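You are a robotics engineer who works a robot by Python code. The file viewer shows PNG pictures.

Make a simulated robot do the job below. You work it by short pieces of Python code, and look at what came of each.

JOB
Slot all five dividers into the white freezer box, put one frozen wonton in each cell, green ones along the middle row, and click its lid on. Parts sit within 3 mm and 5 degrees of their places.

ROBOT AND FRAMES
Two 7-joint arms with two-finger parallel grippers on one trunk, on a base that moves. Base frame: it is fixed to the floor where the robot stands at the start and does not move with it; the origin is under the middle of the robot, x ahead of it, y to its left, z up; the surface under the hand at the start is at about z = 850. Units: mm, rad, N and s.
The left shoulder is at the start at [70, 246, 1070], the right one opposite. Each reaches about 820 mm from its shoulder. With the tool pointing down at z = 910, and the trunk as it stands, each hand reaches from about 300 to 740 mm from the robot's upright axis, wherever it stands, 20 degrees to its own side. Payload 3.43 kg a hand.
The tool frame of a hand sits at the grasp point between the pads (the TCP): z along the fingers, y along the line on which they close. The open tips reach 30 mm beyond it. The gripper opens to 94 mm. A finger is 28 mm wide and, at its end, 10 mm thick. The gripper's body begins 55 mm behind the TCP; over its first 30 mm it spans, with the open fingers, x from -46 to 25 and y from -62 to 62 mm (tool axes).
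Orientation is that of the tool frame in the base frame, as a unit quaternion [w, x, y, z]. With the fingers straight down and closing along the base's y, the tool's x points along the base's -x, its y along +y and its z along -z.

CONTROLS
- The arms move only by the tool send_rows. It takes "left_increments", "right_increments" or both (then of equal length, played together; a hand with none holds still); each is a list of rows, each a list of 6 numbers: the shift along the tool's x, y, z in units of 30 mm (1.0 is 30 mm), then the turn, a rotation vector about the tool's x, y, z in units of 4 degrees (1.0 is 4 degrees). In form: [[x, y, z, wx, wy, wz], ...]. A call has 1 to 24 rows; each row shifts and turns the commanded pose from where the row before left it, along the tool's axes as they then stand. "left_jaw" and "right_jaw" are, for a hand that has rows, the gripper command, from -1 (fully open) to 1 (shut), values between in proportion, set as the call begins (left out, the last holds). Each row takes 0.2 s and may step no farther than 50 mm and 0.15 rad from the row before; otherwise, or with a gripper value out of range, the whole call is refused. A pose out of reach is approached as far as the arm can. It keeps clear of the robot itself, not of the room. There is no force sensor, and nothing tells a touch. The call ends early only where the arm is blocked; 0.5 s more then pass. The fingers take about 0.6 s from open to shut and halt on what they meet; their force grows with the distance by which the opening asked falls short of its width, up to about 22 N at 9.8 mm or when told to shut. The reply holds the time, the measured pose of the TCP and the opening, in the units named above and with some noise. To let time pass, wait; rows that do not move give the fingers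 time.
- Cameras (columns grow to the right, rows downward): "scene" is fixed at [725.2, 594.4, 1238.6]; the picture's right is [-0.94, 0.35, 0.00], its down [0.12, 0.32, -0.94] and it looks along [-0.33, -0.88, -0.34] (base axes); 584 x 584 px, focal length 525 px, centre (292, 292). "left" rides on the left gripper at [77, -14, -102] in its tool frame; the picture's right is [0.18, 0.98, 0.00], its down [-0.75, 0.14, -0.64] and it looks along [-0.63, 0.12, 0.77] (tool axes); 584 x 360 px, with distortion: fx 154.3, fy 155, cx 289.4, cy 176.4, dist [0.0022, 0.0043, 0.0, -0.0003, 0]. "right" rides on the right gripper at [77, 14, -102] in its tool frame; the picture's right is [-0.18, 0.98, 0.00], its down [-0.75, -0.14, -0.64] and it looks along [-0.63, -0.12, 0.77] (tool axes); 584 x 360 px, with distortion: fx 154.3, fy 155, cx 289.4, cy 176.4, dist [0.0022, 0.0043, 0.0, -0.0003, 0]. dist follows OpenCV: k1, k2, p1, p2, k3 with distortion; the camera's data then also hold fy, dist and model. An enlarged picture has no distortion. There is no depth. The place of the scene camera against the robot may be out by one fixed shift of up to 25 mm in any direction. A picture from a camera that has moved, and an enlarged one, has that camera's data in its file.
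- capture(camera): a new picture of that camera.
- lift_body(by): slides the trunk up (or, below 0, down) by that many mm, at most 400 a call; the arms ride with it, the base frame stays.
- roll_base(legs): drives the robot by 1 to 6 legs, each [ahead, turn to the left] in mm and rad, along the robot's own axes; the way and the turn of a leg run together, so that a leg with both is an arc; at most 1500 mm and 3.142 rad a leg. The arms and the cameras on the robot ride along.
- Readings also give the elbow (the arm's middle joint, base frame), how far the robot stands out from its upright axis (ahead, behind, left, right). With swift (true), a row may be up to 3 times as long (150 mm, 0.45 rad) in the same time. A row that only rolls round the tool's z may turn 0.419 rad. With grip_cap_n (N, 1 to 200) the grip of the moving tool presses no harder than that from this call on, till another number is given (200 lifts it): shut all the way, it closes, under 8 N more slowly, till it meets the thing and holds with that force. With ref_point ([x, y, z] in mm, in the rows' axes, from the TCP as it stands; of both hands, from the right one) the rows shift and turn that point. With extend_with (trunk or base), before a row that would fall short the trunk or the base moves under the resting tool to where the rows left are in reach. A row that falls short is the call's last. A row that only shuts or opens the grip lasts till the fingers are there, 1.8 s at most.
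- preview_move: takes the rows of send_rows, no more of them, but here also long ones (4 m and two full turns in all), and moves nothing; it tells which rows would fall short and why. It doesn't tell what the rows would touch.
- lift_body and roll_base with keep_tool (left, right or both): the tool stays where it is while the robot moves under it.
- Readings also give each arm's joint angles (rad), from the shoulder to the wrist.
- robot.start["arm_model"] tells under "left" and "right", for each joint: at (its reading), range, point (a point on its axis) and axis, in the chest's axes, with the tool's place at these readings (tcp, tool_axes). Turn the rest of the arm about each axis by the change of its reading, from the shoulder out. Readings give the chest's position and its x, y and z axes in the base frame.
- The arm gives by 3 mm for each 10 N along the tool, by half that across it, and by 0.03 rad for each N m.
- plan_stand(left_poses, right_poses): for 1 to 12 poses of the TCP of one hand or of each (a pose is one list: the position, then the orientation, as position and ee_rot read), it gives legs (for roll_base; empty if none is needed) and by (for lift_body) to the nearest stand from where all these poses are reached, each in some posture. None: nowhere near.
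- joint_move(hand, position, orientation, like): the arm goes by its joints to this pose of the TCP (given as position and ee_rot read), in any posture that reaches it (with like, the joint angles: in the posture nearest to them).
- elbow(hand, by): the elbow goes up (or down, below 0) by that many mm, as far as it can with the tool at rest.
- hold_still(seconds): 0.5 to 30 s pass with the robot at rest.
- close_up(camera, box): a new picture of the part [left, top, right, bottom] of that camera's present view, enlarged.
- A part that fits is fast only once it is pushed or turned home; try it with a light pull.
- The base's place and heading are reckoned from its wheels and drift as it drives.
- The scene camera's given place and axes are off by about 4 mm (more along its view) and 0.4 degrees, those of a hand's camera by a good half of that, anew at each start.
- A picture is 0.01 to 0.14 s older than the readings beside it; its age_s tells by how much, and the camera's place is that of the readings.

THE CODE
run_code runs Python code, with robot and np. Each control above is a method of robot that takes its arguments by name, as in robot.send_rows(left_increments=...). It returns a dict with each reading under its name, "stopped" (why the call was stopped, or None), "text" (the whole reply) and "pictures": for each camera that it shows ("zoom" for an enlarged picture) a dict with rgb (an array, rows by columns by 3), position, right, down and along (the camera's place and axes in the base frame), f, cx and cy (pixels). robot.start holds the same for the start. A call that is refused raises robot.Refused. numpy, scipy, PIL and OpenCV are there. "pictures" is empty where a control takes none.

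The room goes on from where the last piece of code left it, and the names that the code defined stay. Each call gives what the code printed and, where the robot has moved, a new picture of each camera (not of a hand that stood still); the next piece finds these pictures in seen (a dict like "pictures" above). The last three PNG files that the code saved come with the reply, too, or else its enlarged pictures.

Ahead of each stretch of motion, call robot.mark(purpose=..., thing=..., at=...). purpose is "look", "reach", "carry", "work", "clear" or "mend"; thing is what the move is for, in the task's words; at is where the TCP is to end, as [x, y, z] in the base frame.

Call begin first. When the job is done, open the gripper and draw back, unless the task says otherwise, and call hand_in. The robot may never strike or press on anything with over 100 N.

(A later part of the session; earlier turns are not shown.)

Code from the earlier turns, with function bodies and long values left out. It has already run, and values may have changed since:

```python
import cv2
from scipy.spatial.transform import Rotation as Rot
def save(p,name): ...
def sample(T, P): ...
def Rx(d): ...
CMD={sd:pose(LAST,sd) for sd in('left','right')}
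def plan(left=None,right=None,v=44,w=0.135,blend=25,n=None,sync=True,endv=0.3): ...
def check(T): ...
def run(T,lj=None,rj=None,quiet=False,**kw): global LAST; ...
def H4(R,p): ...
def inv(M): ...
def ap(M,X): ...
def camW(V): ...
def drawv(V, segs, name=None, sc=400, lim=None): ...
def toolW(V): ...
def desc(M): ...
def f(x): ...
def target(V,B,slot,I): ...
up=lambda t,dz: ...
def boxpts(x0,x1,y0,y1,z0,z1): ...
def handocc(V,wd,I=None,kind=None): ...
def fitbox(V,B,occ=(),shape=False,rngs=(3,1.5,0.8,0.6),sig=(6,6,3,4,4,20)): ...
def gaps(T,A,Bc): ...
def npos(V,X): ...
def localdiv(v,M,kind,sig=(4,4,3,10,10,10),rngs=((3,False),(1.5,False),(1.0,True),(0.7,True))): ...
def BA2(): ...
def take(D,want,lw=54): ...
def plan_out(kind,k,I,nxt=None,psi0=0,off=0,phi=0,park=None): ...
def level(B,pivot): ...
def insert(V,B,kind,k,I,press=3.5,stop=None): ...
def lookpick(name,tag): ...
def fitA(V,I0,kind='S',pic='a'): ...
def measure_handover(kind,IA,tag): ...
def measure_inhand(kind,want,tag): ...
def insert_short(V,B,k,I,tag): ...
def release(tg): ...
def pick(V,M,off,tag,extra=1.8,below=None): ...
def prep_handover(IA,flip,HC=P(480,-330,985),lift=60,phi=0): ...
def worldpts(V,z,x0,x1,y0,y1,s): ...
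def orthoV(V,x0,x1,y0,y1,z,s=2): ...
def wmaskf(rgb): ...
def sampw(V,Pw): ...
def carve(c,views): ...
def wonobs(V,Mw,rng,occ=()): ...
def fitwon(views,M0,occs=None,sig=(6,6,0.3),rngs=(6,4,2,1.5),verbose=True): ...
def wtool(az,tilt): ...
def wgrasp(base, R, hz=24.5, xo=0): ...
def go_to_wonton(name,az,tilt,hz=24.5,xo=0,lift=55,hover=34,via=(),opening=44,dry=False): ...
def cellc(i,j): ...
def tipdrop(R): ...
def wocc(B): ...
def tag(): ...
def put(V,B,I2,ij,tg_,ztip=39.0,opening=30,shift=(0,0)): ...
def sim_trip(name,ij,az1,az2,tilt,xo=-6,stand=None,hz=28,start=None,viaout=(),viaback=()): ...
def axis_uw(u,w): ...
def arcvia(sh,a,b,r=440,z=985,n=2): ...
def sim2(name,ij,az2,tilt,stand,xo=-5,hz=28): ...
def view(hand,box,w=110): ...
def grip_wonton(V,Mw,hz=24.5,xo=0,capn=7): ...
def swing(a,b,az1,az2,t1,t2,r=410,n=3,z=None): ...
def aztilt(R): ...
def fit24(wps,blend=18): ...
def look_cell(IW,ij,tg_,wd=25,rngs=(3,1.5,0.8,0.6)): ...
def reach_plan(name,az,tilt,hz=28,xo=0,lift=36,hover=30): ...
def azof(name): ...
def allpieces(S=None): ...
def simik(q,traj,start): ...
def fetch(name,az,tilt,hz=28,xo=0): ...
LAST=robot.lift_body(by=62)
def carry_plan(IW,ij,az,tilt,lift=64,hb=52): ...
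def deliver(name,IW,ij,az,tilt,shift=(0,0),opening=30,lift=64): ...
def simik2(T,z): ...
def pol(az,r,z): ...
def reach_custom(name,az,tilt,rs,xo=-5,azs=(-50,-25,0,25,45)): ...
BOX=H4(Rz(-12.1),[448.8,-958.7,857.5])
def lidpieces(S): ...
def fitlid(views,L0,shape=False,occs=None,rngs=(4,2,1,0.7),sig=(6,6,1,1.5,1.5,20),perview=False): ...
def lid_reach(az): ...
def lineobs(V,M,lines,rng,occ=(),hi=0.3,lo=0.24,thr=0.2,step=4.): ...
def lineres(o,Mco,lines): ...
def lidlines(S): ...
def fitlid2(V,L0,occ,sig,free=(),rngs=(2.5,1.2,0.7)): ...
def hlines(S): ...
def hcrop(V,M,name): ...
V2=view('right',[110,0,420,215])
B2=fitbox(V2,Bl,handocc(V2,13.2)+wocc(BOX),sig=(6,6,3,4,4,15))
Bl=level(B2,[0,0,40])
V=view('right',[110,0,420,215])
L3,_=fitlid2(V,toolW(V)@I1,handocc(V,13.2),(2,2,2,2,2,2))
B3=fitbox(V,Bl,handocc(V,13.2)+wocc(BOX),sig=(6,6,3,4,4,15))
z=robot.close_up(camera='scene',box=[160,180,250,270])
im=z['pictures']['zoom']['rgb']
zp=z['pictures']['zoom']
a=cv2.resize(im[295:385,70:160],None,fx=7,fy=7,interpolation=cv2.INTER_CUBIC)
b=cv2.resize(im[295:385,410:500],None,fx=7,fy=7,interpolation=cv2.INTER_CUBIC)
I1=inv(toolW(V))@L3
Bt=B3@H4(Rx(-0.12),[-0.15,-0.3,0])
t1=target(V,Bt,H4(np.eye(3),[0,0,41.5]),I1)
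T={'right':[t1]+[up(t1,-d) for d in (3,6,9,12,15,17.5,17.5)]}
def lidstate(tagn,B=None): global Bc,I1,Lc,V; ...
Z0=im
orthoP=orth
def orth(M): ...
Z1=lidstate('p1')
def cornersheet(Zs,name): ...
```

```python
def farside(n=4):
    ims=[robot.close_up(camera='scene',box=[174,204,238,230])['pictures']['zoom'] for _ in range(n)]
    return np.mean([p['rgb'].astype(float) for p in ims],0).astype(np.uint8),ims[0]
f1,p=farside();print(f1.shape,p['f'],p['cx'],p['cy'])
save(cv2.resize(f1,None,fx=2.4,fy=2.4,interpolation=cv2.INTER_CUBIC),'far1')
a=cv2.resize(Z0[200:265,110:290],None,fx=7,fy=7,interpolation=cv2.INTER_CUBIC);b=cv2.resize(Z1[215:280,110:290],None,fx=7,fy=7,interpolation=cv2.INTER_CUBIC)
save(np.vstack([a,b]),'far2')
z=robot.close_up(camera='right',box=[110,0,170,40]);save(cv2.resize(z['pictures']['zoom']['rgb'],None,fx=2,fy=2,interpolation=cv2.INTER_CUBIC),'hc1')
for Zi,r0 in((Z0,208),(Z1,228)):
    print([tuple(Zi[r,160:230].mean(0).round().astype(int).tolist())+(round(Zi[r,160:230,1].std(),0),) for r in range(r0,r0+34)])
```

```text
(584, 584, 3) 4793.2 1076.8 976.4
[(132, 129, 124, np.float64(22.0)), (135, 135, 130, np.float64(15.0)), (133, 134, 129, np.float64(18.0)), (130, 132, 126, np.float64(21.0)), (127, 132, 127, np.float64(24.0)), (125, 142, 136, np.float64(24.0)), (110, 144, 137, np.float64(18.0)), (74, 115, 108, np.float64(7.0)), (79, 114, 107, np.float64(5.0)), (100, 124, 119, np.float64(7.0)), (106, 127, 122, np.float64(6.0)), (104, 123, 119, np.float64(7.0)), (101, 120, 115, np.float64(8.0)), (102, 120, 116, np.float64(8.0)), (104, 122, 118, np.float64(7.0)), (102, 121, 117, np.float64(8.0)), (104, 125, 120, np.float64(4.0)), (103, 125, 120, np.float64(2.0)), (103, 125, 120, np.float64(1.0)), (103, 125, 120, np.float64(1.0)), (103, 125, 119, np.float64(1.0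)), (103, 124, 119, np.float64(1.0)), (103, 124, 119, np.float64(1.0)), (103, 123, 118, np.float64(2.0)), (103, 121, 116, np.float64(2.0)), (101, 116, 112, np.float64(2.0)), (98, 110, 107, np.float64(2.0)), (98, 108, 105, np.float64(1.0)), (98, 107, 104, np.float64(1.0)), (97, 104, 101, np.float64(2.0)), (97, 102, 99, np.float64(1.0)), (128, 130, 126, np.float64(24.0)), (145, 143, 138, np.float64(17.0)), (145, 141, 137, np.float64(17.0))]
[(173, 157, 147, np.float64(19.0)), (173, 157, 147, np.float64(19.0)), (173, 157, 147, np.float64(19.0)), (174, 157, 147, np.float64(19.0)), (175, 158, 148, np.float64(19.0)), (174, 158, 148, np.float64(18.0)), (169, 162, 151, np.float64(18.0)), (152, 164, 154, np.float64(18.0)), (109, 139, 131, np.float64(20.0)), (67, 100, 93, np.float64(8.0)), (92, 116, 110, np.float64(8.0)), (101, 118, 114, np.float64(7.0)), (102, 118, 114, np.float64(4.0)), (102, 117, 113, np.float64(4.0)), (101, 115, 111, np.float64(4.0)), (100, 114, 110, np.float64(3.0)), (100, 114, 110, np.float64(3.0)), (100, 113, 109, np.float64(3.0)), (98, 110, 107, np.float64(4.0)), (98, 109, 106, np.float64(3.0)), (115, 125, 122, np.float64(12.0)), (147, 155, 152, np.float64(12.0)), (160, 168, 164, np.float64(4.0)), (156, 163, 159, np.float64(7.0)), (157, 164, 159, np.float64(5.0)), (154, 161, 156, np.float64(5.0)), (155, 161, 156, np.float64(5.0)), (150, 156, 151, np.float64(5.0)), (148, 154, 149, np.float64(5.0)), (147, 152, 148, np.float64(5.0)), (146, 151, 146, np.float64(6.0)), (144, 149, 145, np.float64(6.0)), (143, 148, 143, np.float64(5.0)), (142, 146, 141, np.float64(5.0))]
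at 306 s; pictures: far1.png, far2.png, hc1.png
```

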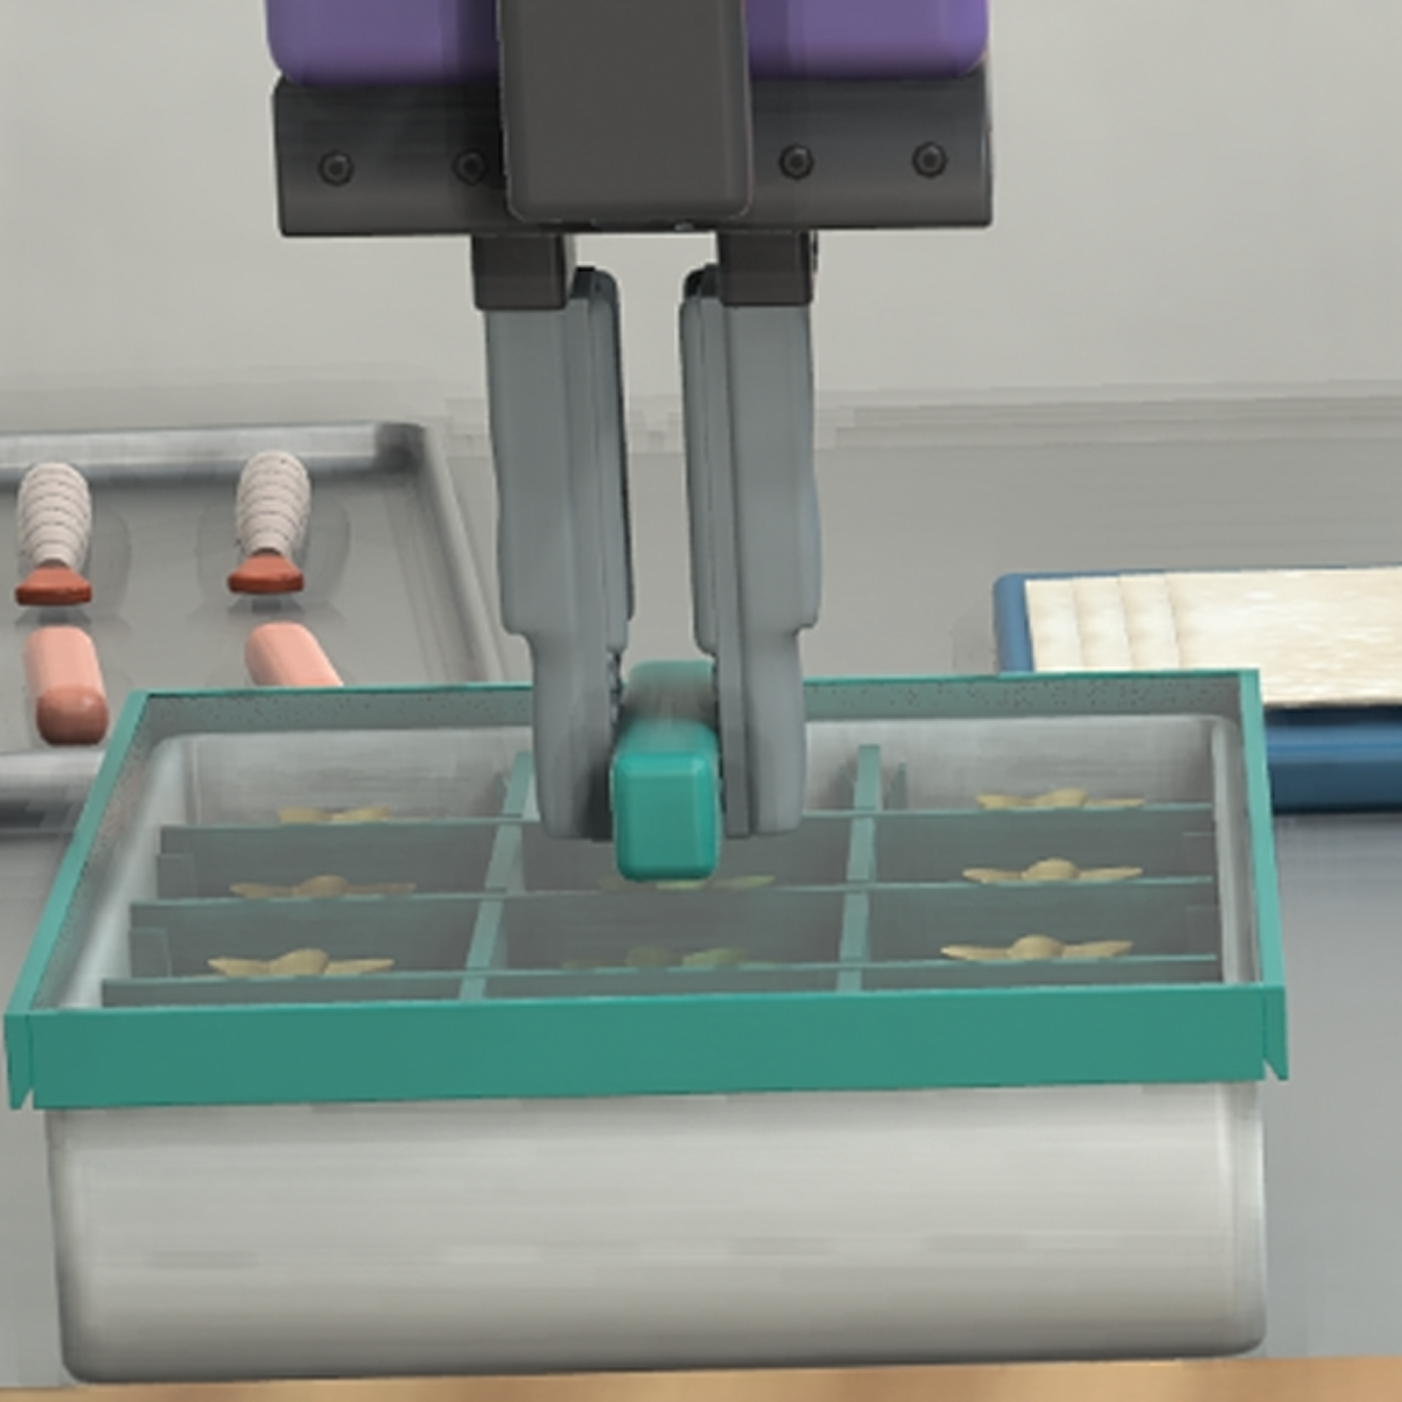

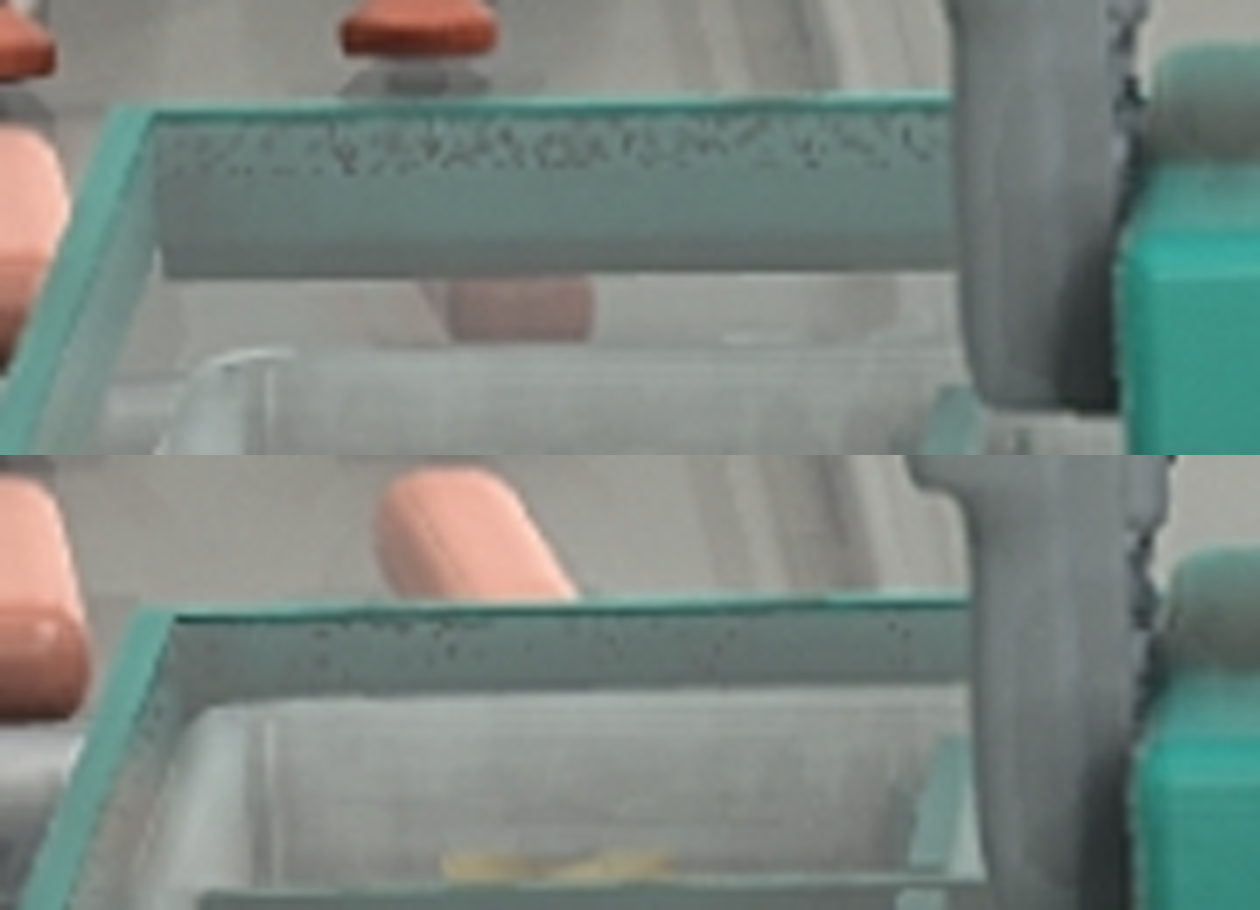

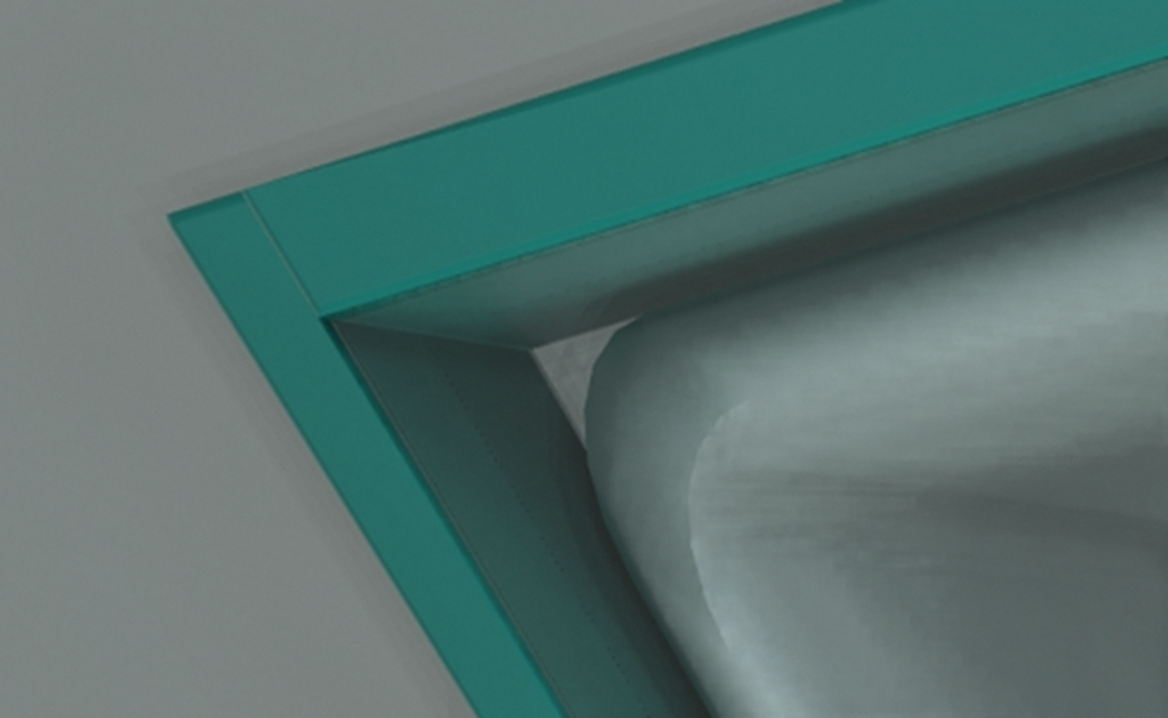

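```python
c0=CMD['right']
run({'right':[up(c0,-3),up(c0,-5.5),up(c0,-5.5)]})
Z2=lidstate('p2')
cornersheet([Z1,Z2],'corners')
print([tuple(Z2[r,160:230].mean(0).round().astype(int).tolist()) for r in range(232,254)])
```

```text
t 306.4 right [449.3, -958.9, 934.4] err [ 0.9  0.7 16.9] [-0.5   0.25  0.27] w 13.2 q [2.531, 1.367, -2.147, 0.867, 1.707, -1.679, -2.431] elb [423.9, -632.6, 1169.4] chest 1130.5
lid lines [42 36  0  5] 0.05 [-0.17  0.07 -0.01  1.35  0.01 -0.01]
box fit 128 0.3 shift [-0.2   0.77 -1.4   4.2   0.98 -0.97]
lid in box [[ 1.00000e+00 -2.30000e-03 -4.30000e-03 -4.01000e-01]
 [ 2.30000e-03  1.00000e+00  4.70000e-03  2.44400e-01]
 [ 4.30000e-03 -4.70000e-03  1.00000e+00  3.26024e+01]
 [ 0.00000e+00  0.00000e+00  0.00000e+00  1.00000e+00]]
box ([448.2, -958.0, 855.8], [[0.978, -0.21, -0.001], [0.21, 0.978, 0.004], [0.0, -0.004, 1.0]]) lid ([447.9, -957.8, 888.4], [[0.978, -0.207, 0.003], [0.207, 0.978, -0.001], [-0.003, 0.001, 1.0]]) in hand ([-0.4, 0.3, 44.1], [[-0.0, -1.0, -0.0], [-1.0, 0.0, -0.003], [0.003, 0.0, -1.0]])
[(174, 157, 147), (174, 157, 146), (172, 154, 144), (171, 152, 142), (168, 155, 144), (160, 163, 153), (128, 152, 143), (67, 98, 91), (82, 106, 101), (99, 115, 111), (101, 114, 110), (100, 112, 108), (99, 111, 107), (100, 111, 108), (98, 109, 106), (98, 109, 105), (117, 128, 124), (153, 162, 158), (163, 171, 167), (157, 164, 160), (158, 165, 160), (155, 161, 157)]
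at 306 s; pictures: scene, lid_p2.png, sz_p2.png, corners.png
```

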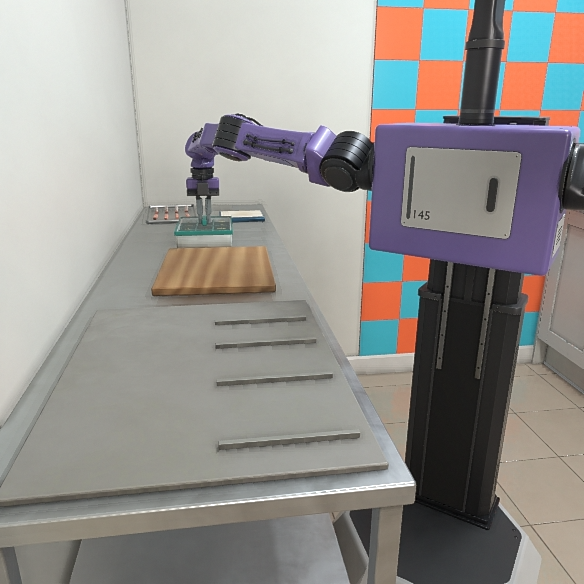

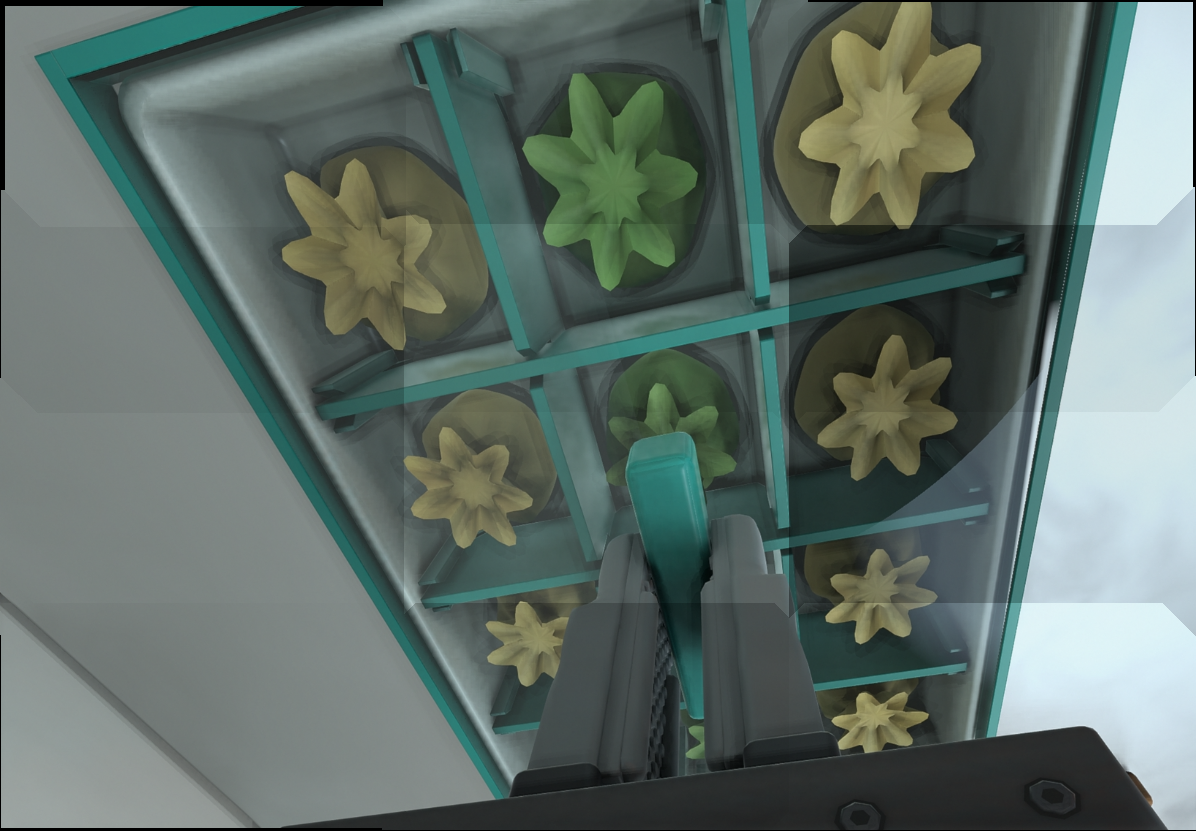

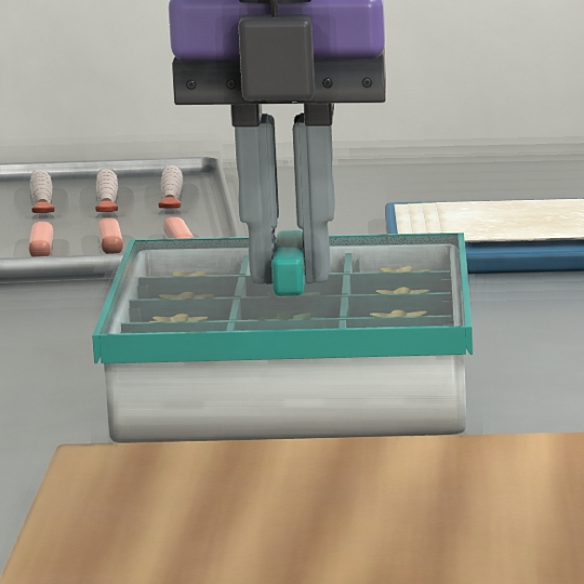

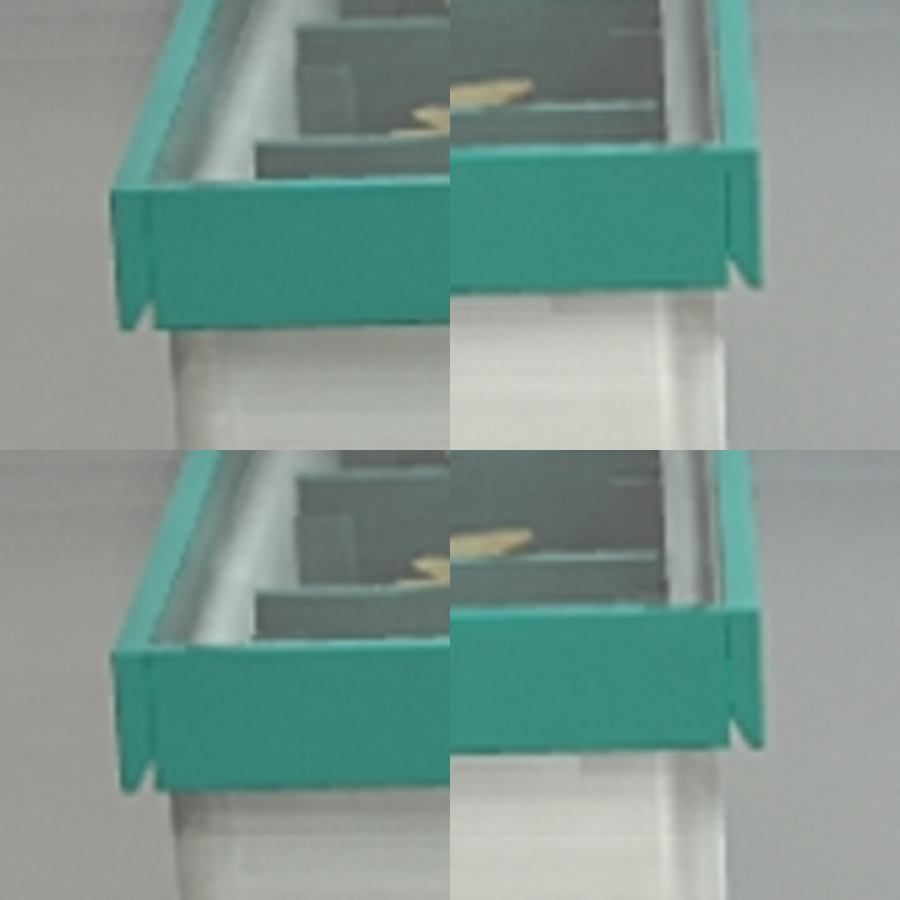

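```python
c1=CMD['right'];print(c1[0])
run({'right':[up(c1,5),up(c1,10),up(c1,14),up(c1,17.5),up(c1,17.5)]})
Z3=lidstate('p3')
cornersheet([Z2,Z3],'corners')
print([tuple(Z3[r,160:230].mean(0).round().astype(int).tolist()) for r in range(224,254)])
```

```text
[ 448.43781756 -959.63065663  917.47546453]
t 307.8 right [448.1, -961.2, 937.6] err [-0.3 -1.6  2.6] [-0.09  0.29  0.18] w 13.2 q [2.538, 1.361, -2.171, 0.873, 1.728, -1.705, -2.428] elb [426.9, -627.5, 1167.9] chest 1129.5
lid lines [42 36  0  5] 0.06 [ 0.19 -0.11  0.08 -2.11 -0.04  0.05]
box fit 122 0.32 shift [-0.24  0.11  3.01  9.47  1.19 -0.84]
lid in box [[ 1.00000e+00 -2.50000e-03 -1.00000e-03 -2.78000e-01]
 [ 2.50000e-03  1.00000e+00  3.40000e-03  1.80400e-01]
 [ 1.00000e-03 -3.50000e-03  1.00000e+00  3.26881e+01]
 [ 0.00000e+00  0.00000e+00  0.00000e+00  1.00000e+00]]
box ([448.1, -958.6, 860.2], [[0.978, -0.21, -0.001], [0.21, 0.978, 0.009], [-0.001, -0.01, 1.0]]) lid ([447.8, -958.7, 892.9], [[0.978, -0.207, -0.0], [0.207, 0.978, 0.006], [-0.001, -0.006, 1.0]]) in hand ([-0.3, 0.1, 44.1], [[-0.0, -1.0, -0.0], [-1.0, 0.0, -0.001], [0.001, 0.0, -1.0]])
[(172, 157, 147), (172, 156, 147), (172, 156, 147), (173, 156, 147), (173, 157, 147), (173, 157, 147), (173, 157, 147), (174, 157, 147), (174, 158, 149), (171, 163, 153), (156, 166, 157), (115, 143, 135), (69, 101, 95), (88, 112, 107), (102, 118, 114), (102, 115, 111), (101, 113, 110), (102, 114, 111), (102, 114, 111), (100, 112, 109), (100, 112, 108), (124, 135, 131), (155, 165, 161), (165, 174, 170), (162, 170, 166), (160, 167, 163), (159, 166, 162), (155, 162, 158), (153, 159, 155), (151, 157, 152)]
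at 308 s; pictures: scene, left, lid_p3.png, sz_p3.png, corners.png
```

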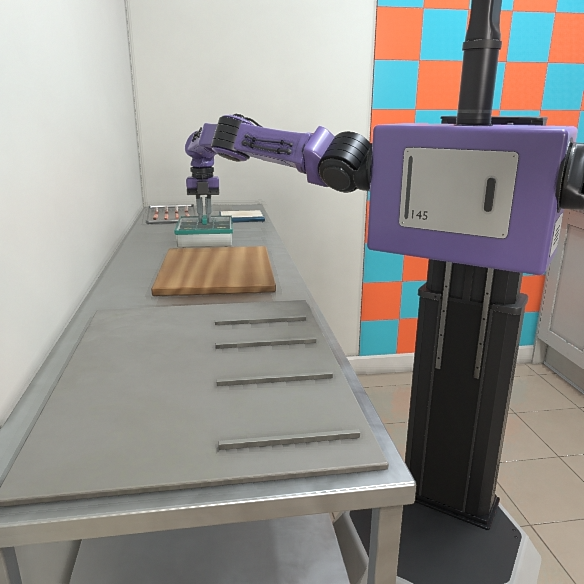

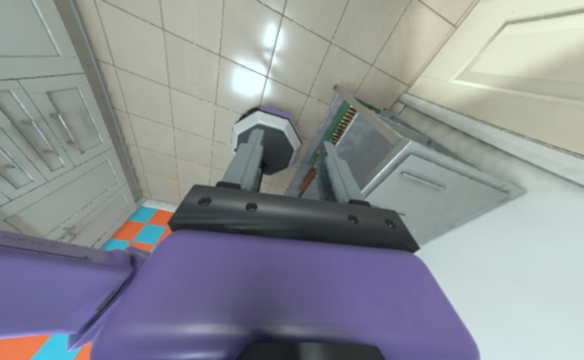

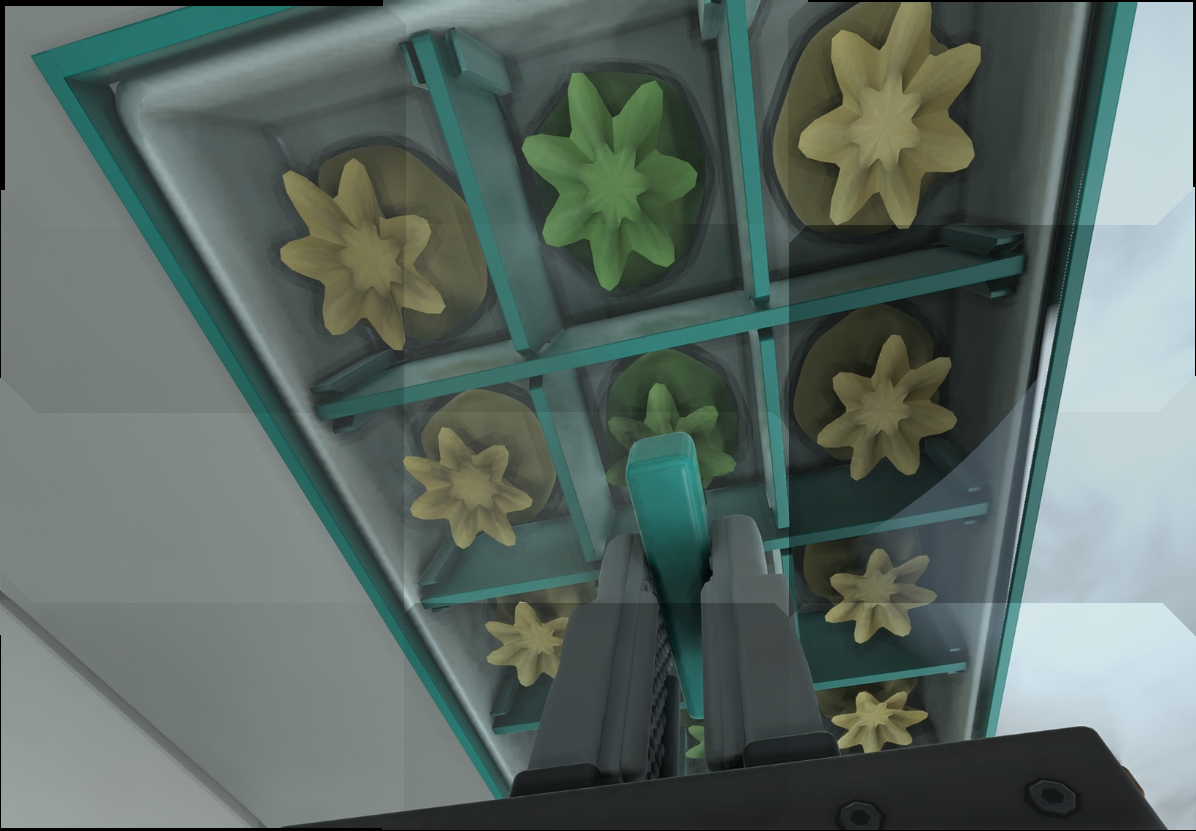

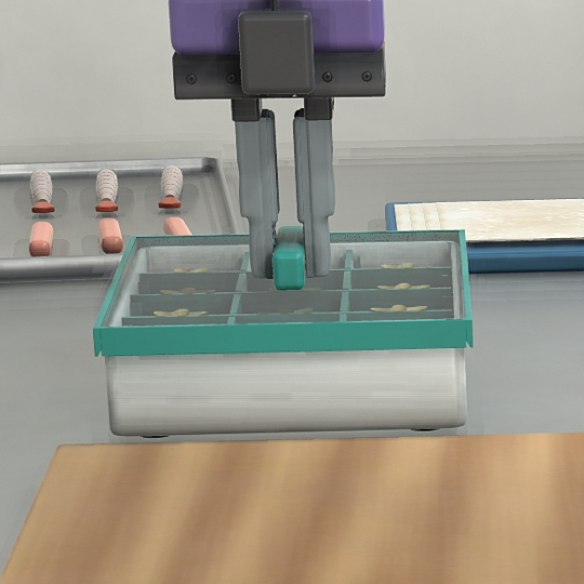

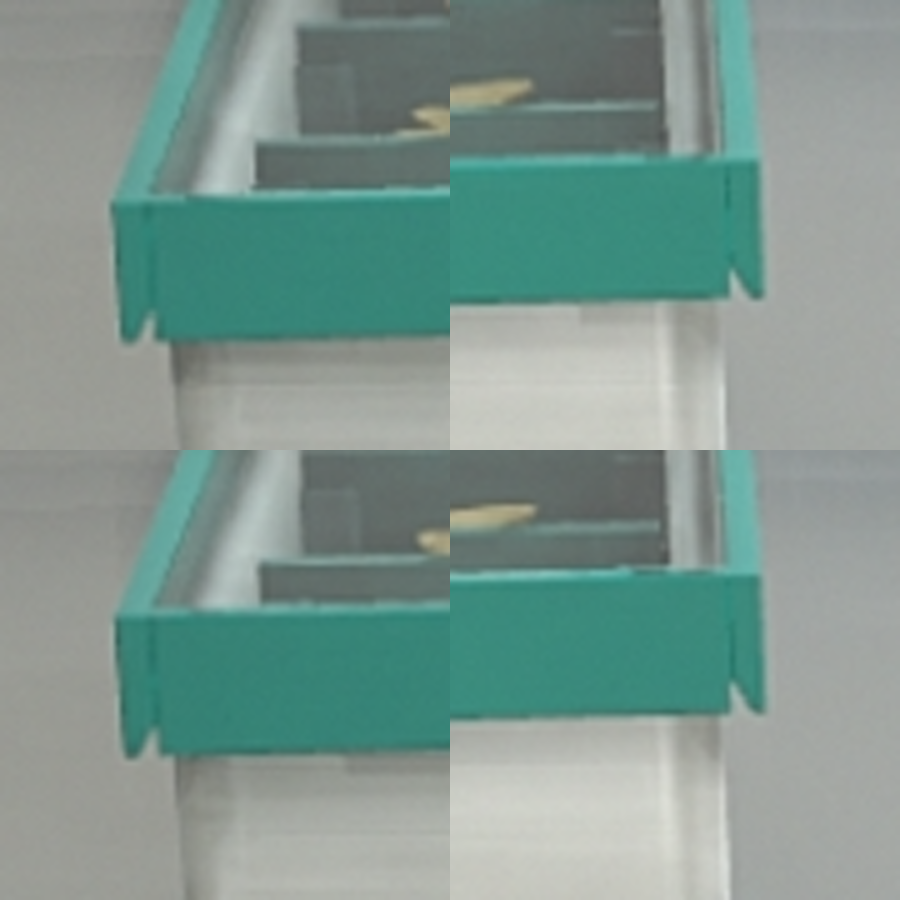

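```python
c2=CMD['right']
dn=up(c2,-4.5)
away=(dn[0]+[-40,70,150],dn[1])
sv=CMD['right'];CMD['right']=dn
T2=plan(right=[up(dn,60),away],v=40,blend=30);T2={'right':[dn,dn]+T2['right']};CMD['right']=sv
print(check(T2))
run({'right':[up(c2,-2.5),dn]})
robot.mark(purpose='clear',thing='lid',at=[float(x) for x in away[0]])
run(T2,rj=50)
z=robot.close_up(camera='scene',box=[160,180,250,270]);Z4=z['pictures']['zoom']['rgb'];save(Z4,'sz_final')
cornersheet([Z2,Z4],'corners')
print([tuple(Z4[r,160:230].mean(0).round().astype(int).tolist()) for r in range(232,254)])
```

```text
(8, 'every row is in reach')
t 308.4 right [448.9, -960.6, 934.2] err [ 0.5 -1.   3.7] [-0.41  0.32  0.11] w 13.2 q [2.531, 1.36, -2.152, 0.876, 1.71, -1.686, -2.433] elb [426.9, -627.5, 1167.9] chest 1129.6
t 310.9 right [409.5, -889.3, 1084.2] err [1.1 0.3 3.7] [-0.02  0.2   0.18] w 50.4 q [2.466, 0.979, -2.274, 1.311, 1.747, -1.951, -2.512] elb [453.7, -558.0, 1255.2] chest 1130.1
[(173, 156, 146), (173, 156, 146), (171, 153, 143), (169, 153, 142), (163, 159, 148), (147, 163, 153), (91, 123, 114), (76, 105, 98), (88, 103, 100), (94, 100, 97), (96, 99, 97), (97, 100, 98), (97, 100, 98), (94, 97, 96), (91, 95, 93), (106, 113, 110), (146, 155, 152), (172, 181, 178), (170, 179, 175), (162, 170, 166), (166, 174, 169), (164, 170, 166)]
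at 311 s; pictures: scene, right, sz_final.png, corners.png
```

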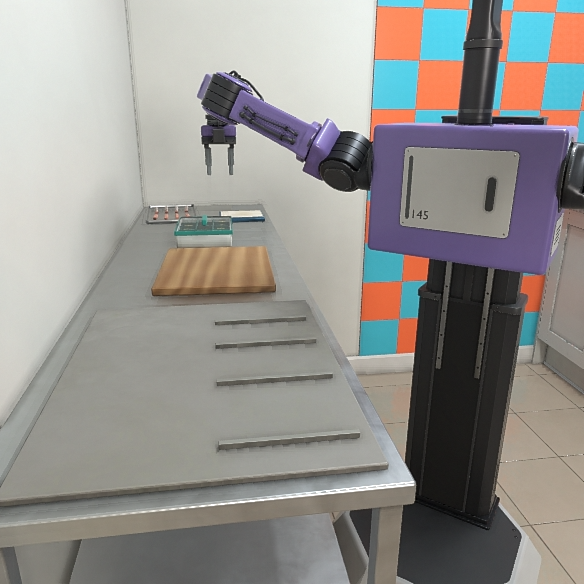

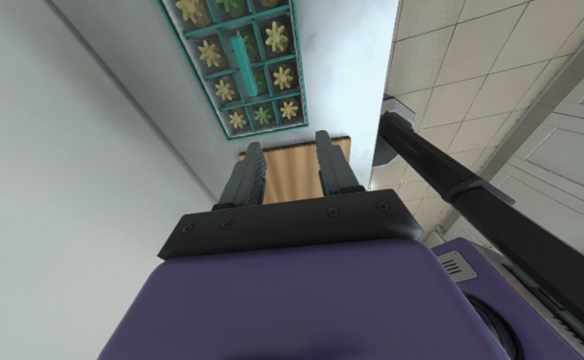

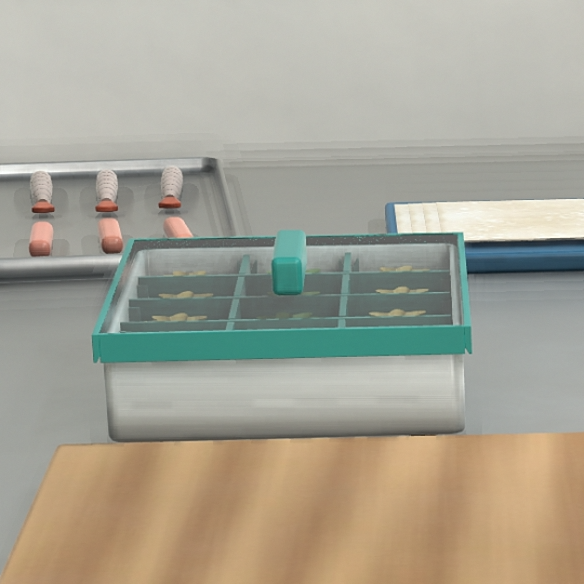

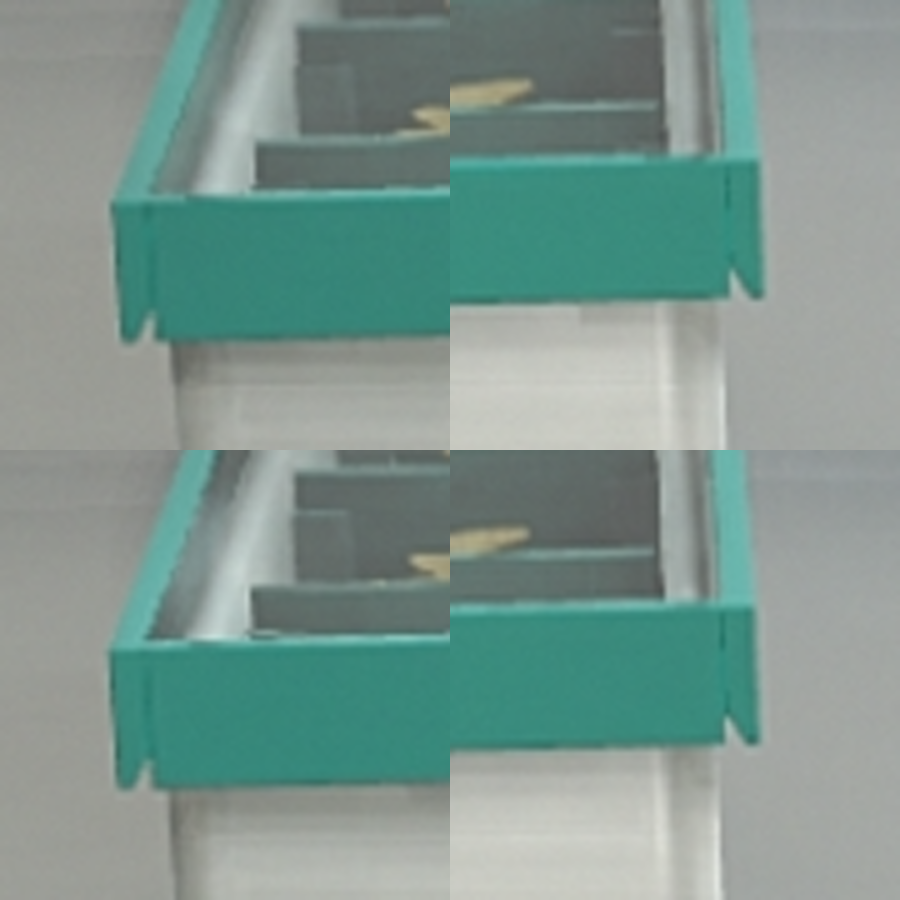

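```python
V=view('right',[140,0,330,150])
Bf=fitbox(V,Bl,handocc(V,50.4)+wocc(BOX)+[ap(BOX,boxpts(-8,8,-36,36,44,63))],sig=(6,6,3,4,4,15))
Lf,_=fitlid2(V,Bf@H4(np.eye(3),[0,0,32.7]),handocc(V,50.4),(2,2,2,2,2,2))
print(np.round(inv(Bf)@Lf,4),desc(Bf))
save(orthoP(V,Bf,36,-100,100,-120,120,4),'final_top')
print(LAST['text'])
```

```text
box fit 183 0.37 shift [0.88 0.12 1.34 3.31 3.04 0.24]
lid lines [47 39 40  0] 0.13 [ 0.1   0.2  -1.49 -2.73 -0.73  2.25]
[[ 1.00000e+00 -2.20000e-03 -7.00000e-04  1.00400e-01]
 [ 2.30000e-03  1.00000e+00  2.70000e-03  2.02600e-01]
 [ 7.00000e-04 -2.70000e-03  1.00000e+00  3.12076e+01]
 [ 0.00000e+00  0.00000e+00  0.00000e+00  1.00000e+00]] ([449.2, -958.9, 858.5], [[0.978, -0.209, -0.003], [0.209, 0.978, 0.003], [0.002, -0.004, 1.0]])
t: 310.9
left_position: [107.6, 265.2, 1102.9]
left_ee_rot: [0.001, 0.705, 0.709, 0.002]
left_gripper_width: 53.7
left_joint angles: [2.199, 1.435, 1.401, 2.049, -0.297, -2.494, -0.604]
left_elbow: [-201.7, 233.2, 1168.1]
right_position: [409.5, -889.3, 1084.2]
right_ee_rot: [0.003, -0.629, 0.777, 0.001]
right_gripper_width: 50.4
right_joint angles: [2.466, 0.979, -2.274, 1.311, 1.747, -1.951, -2.512]
right_elbow: [453.7, -558.0, 1255.2]
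right joints allow a turn about the tool's z of: [5.411, -0.524]
trunk travel left (down, up): [-710.0, 130.0]
robot x, y, heading: [28.6, -259.5, 0.679]
stands out: [448.0, 272.0, 596.0, 787.0]
chest position: [29.2, -261.5, 1130.1]
chest axes: [[0.7781, 0.6282, 0.0], [-0.6282, 0.7781, 0.0002], [0.0001, -0.0002, 1.0]]
at 311 s; pictures: final_top.png
```

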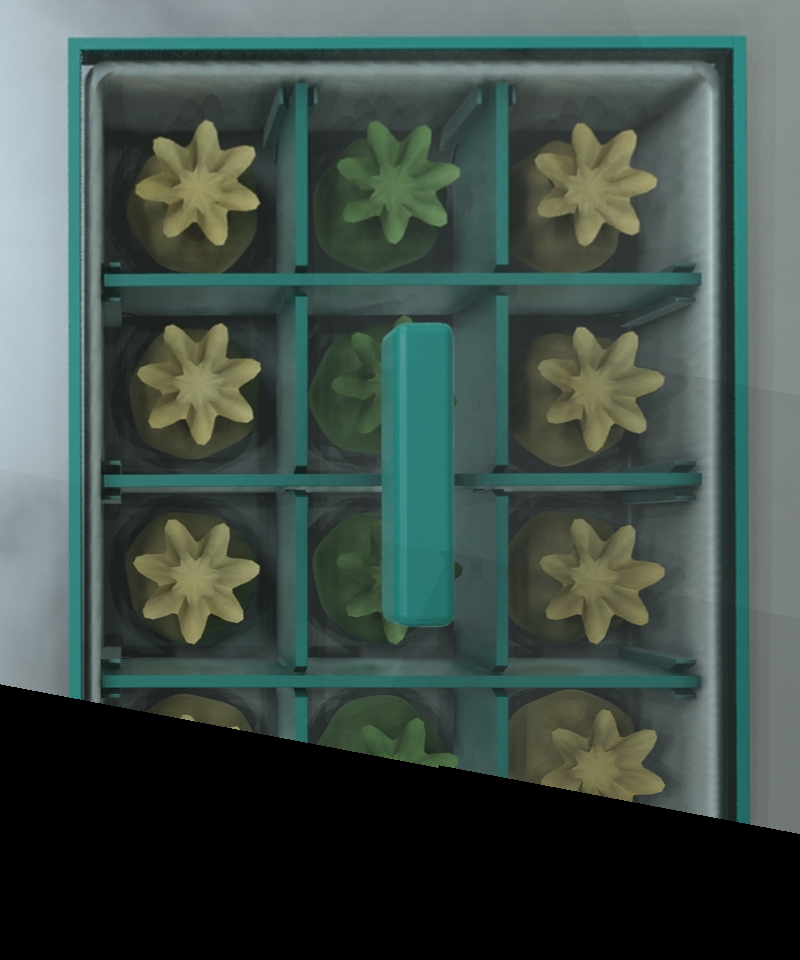

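Request:
hand_in()

```text
Handed in.
```

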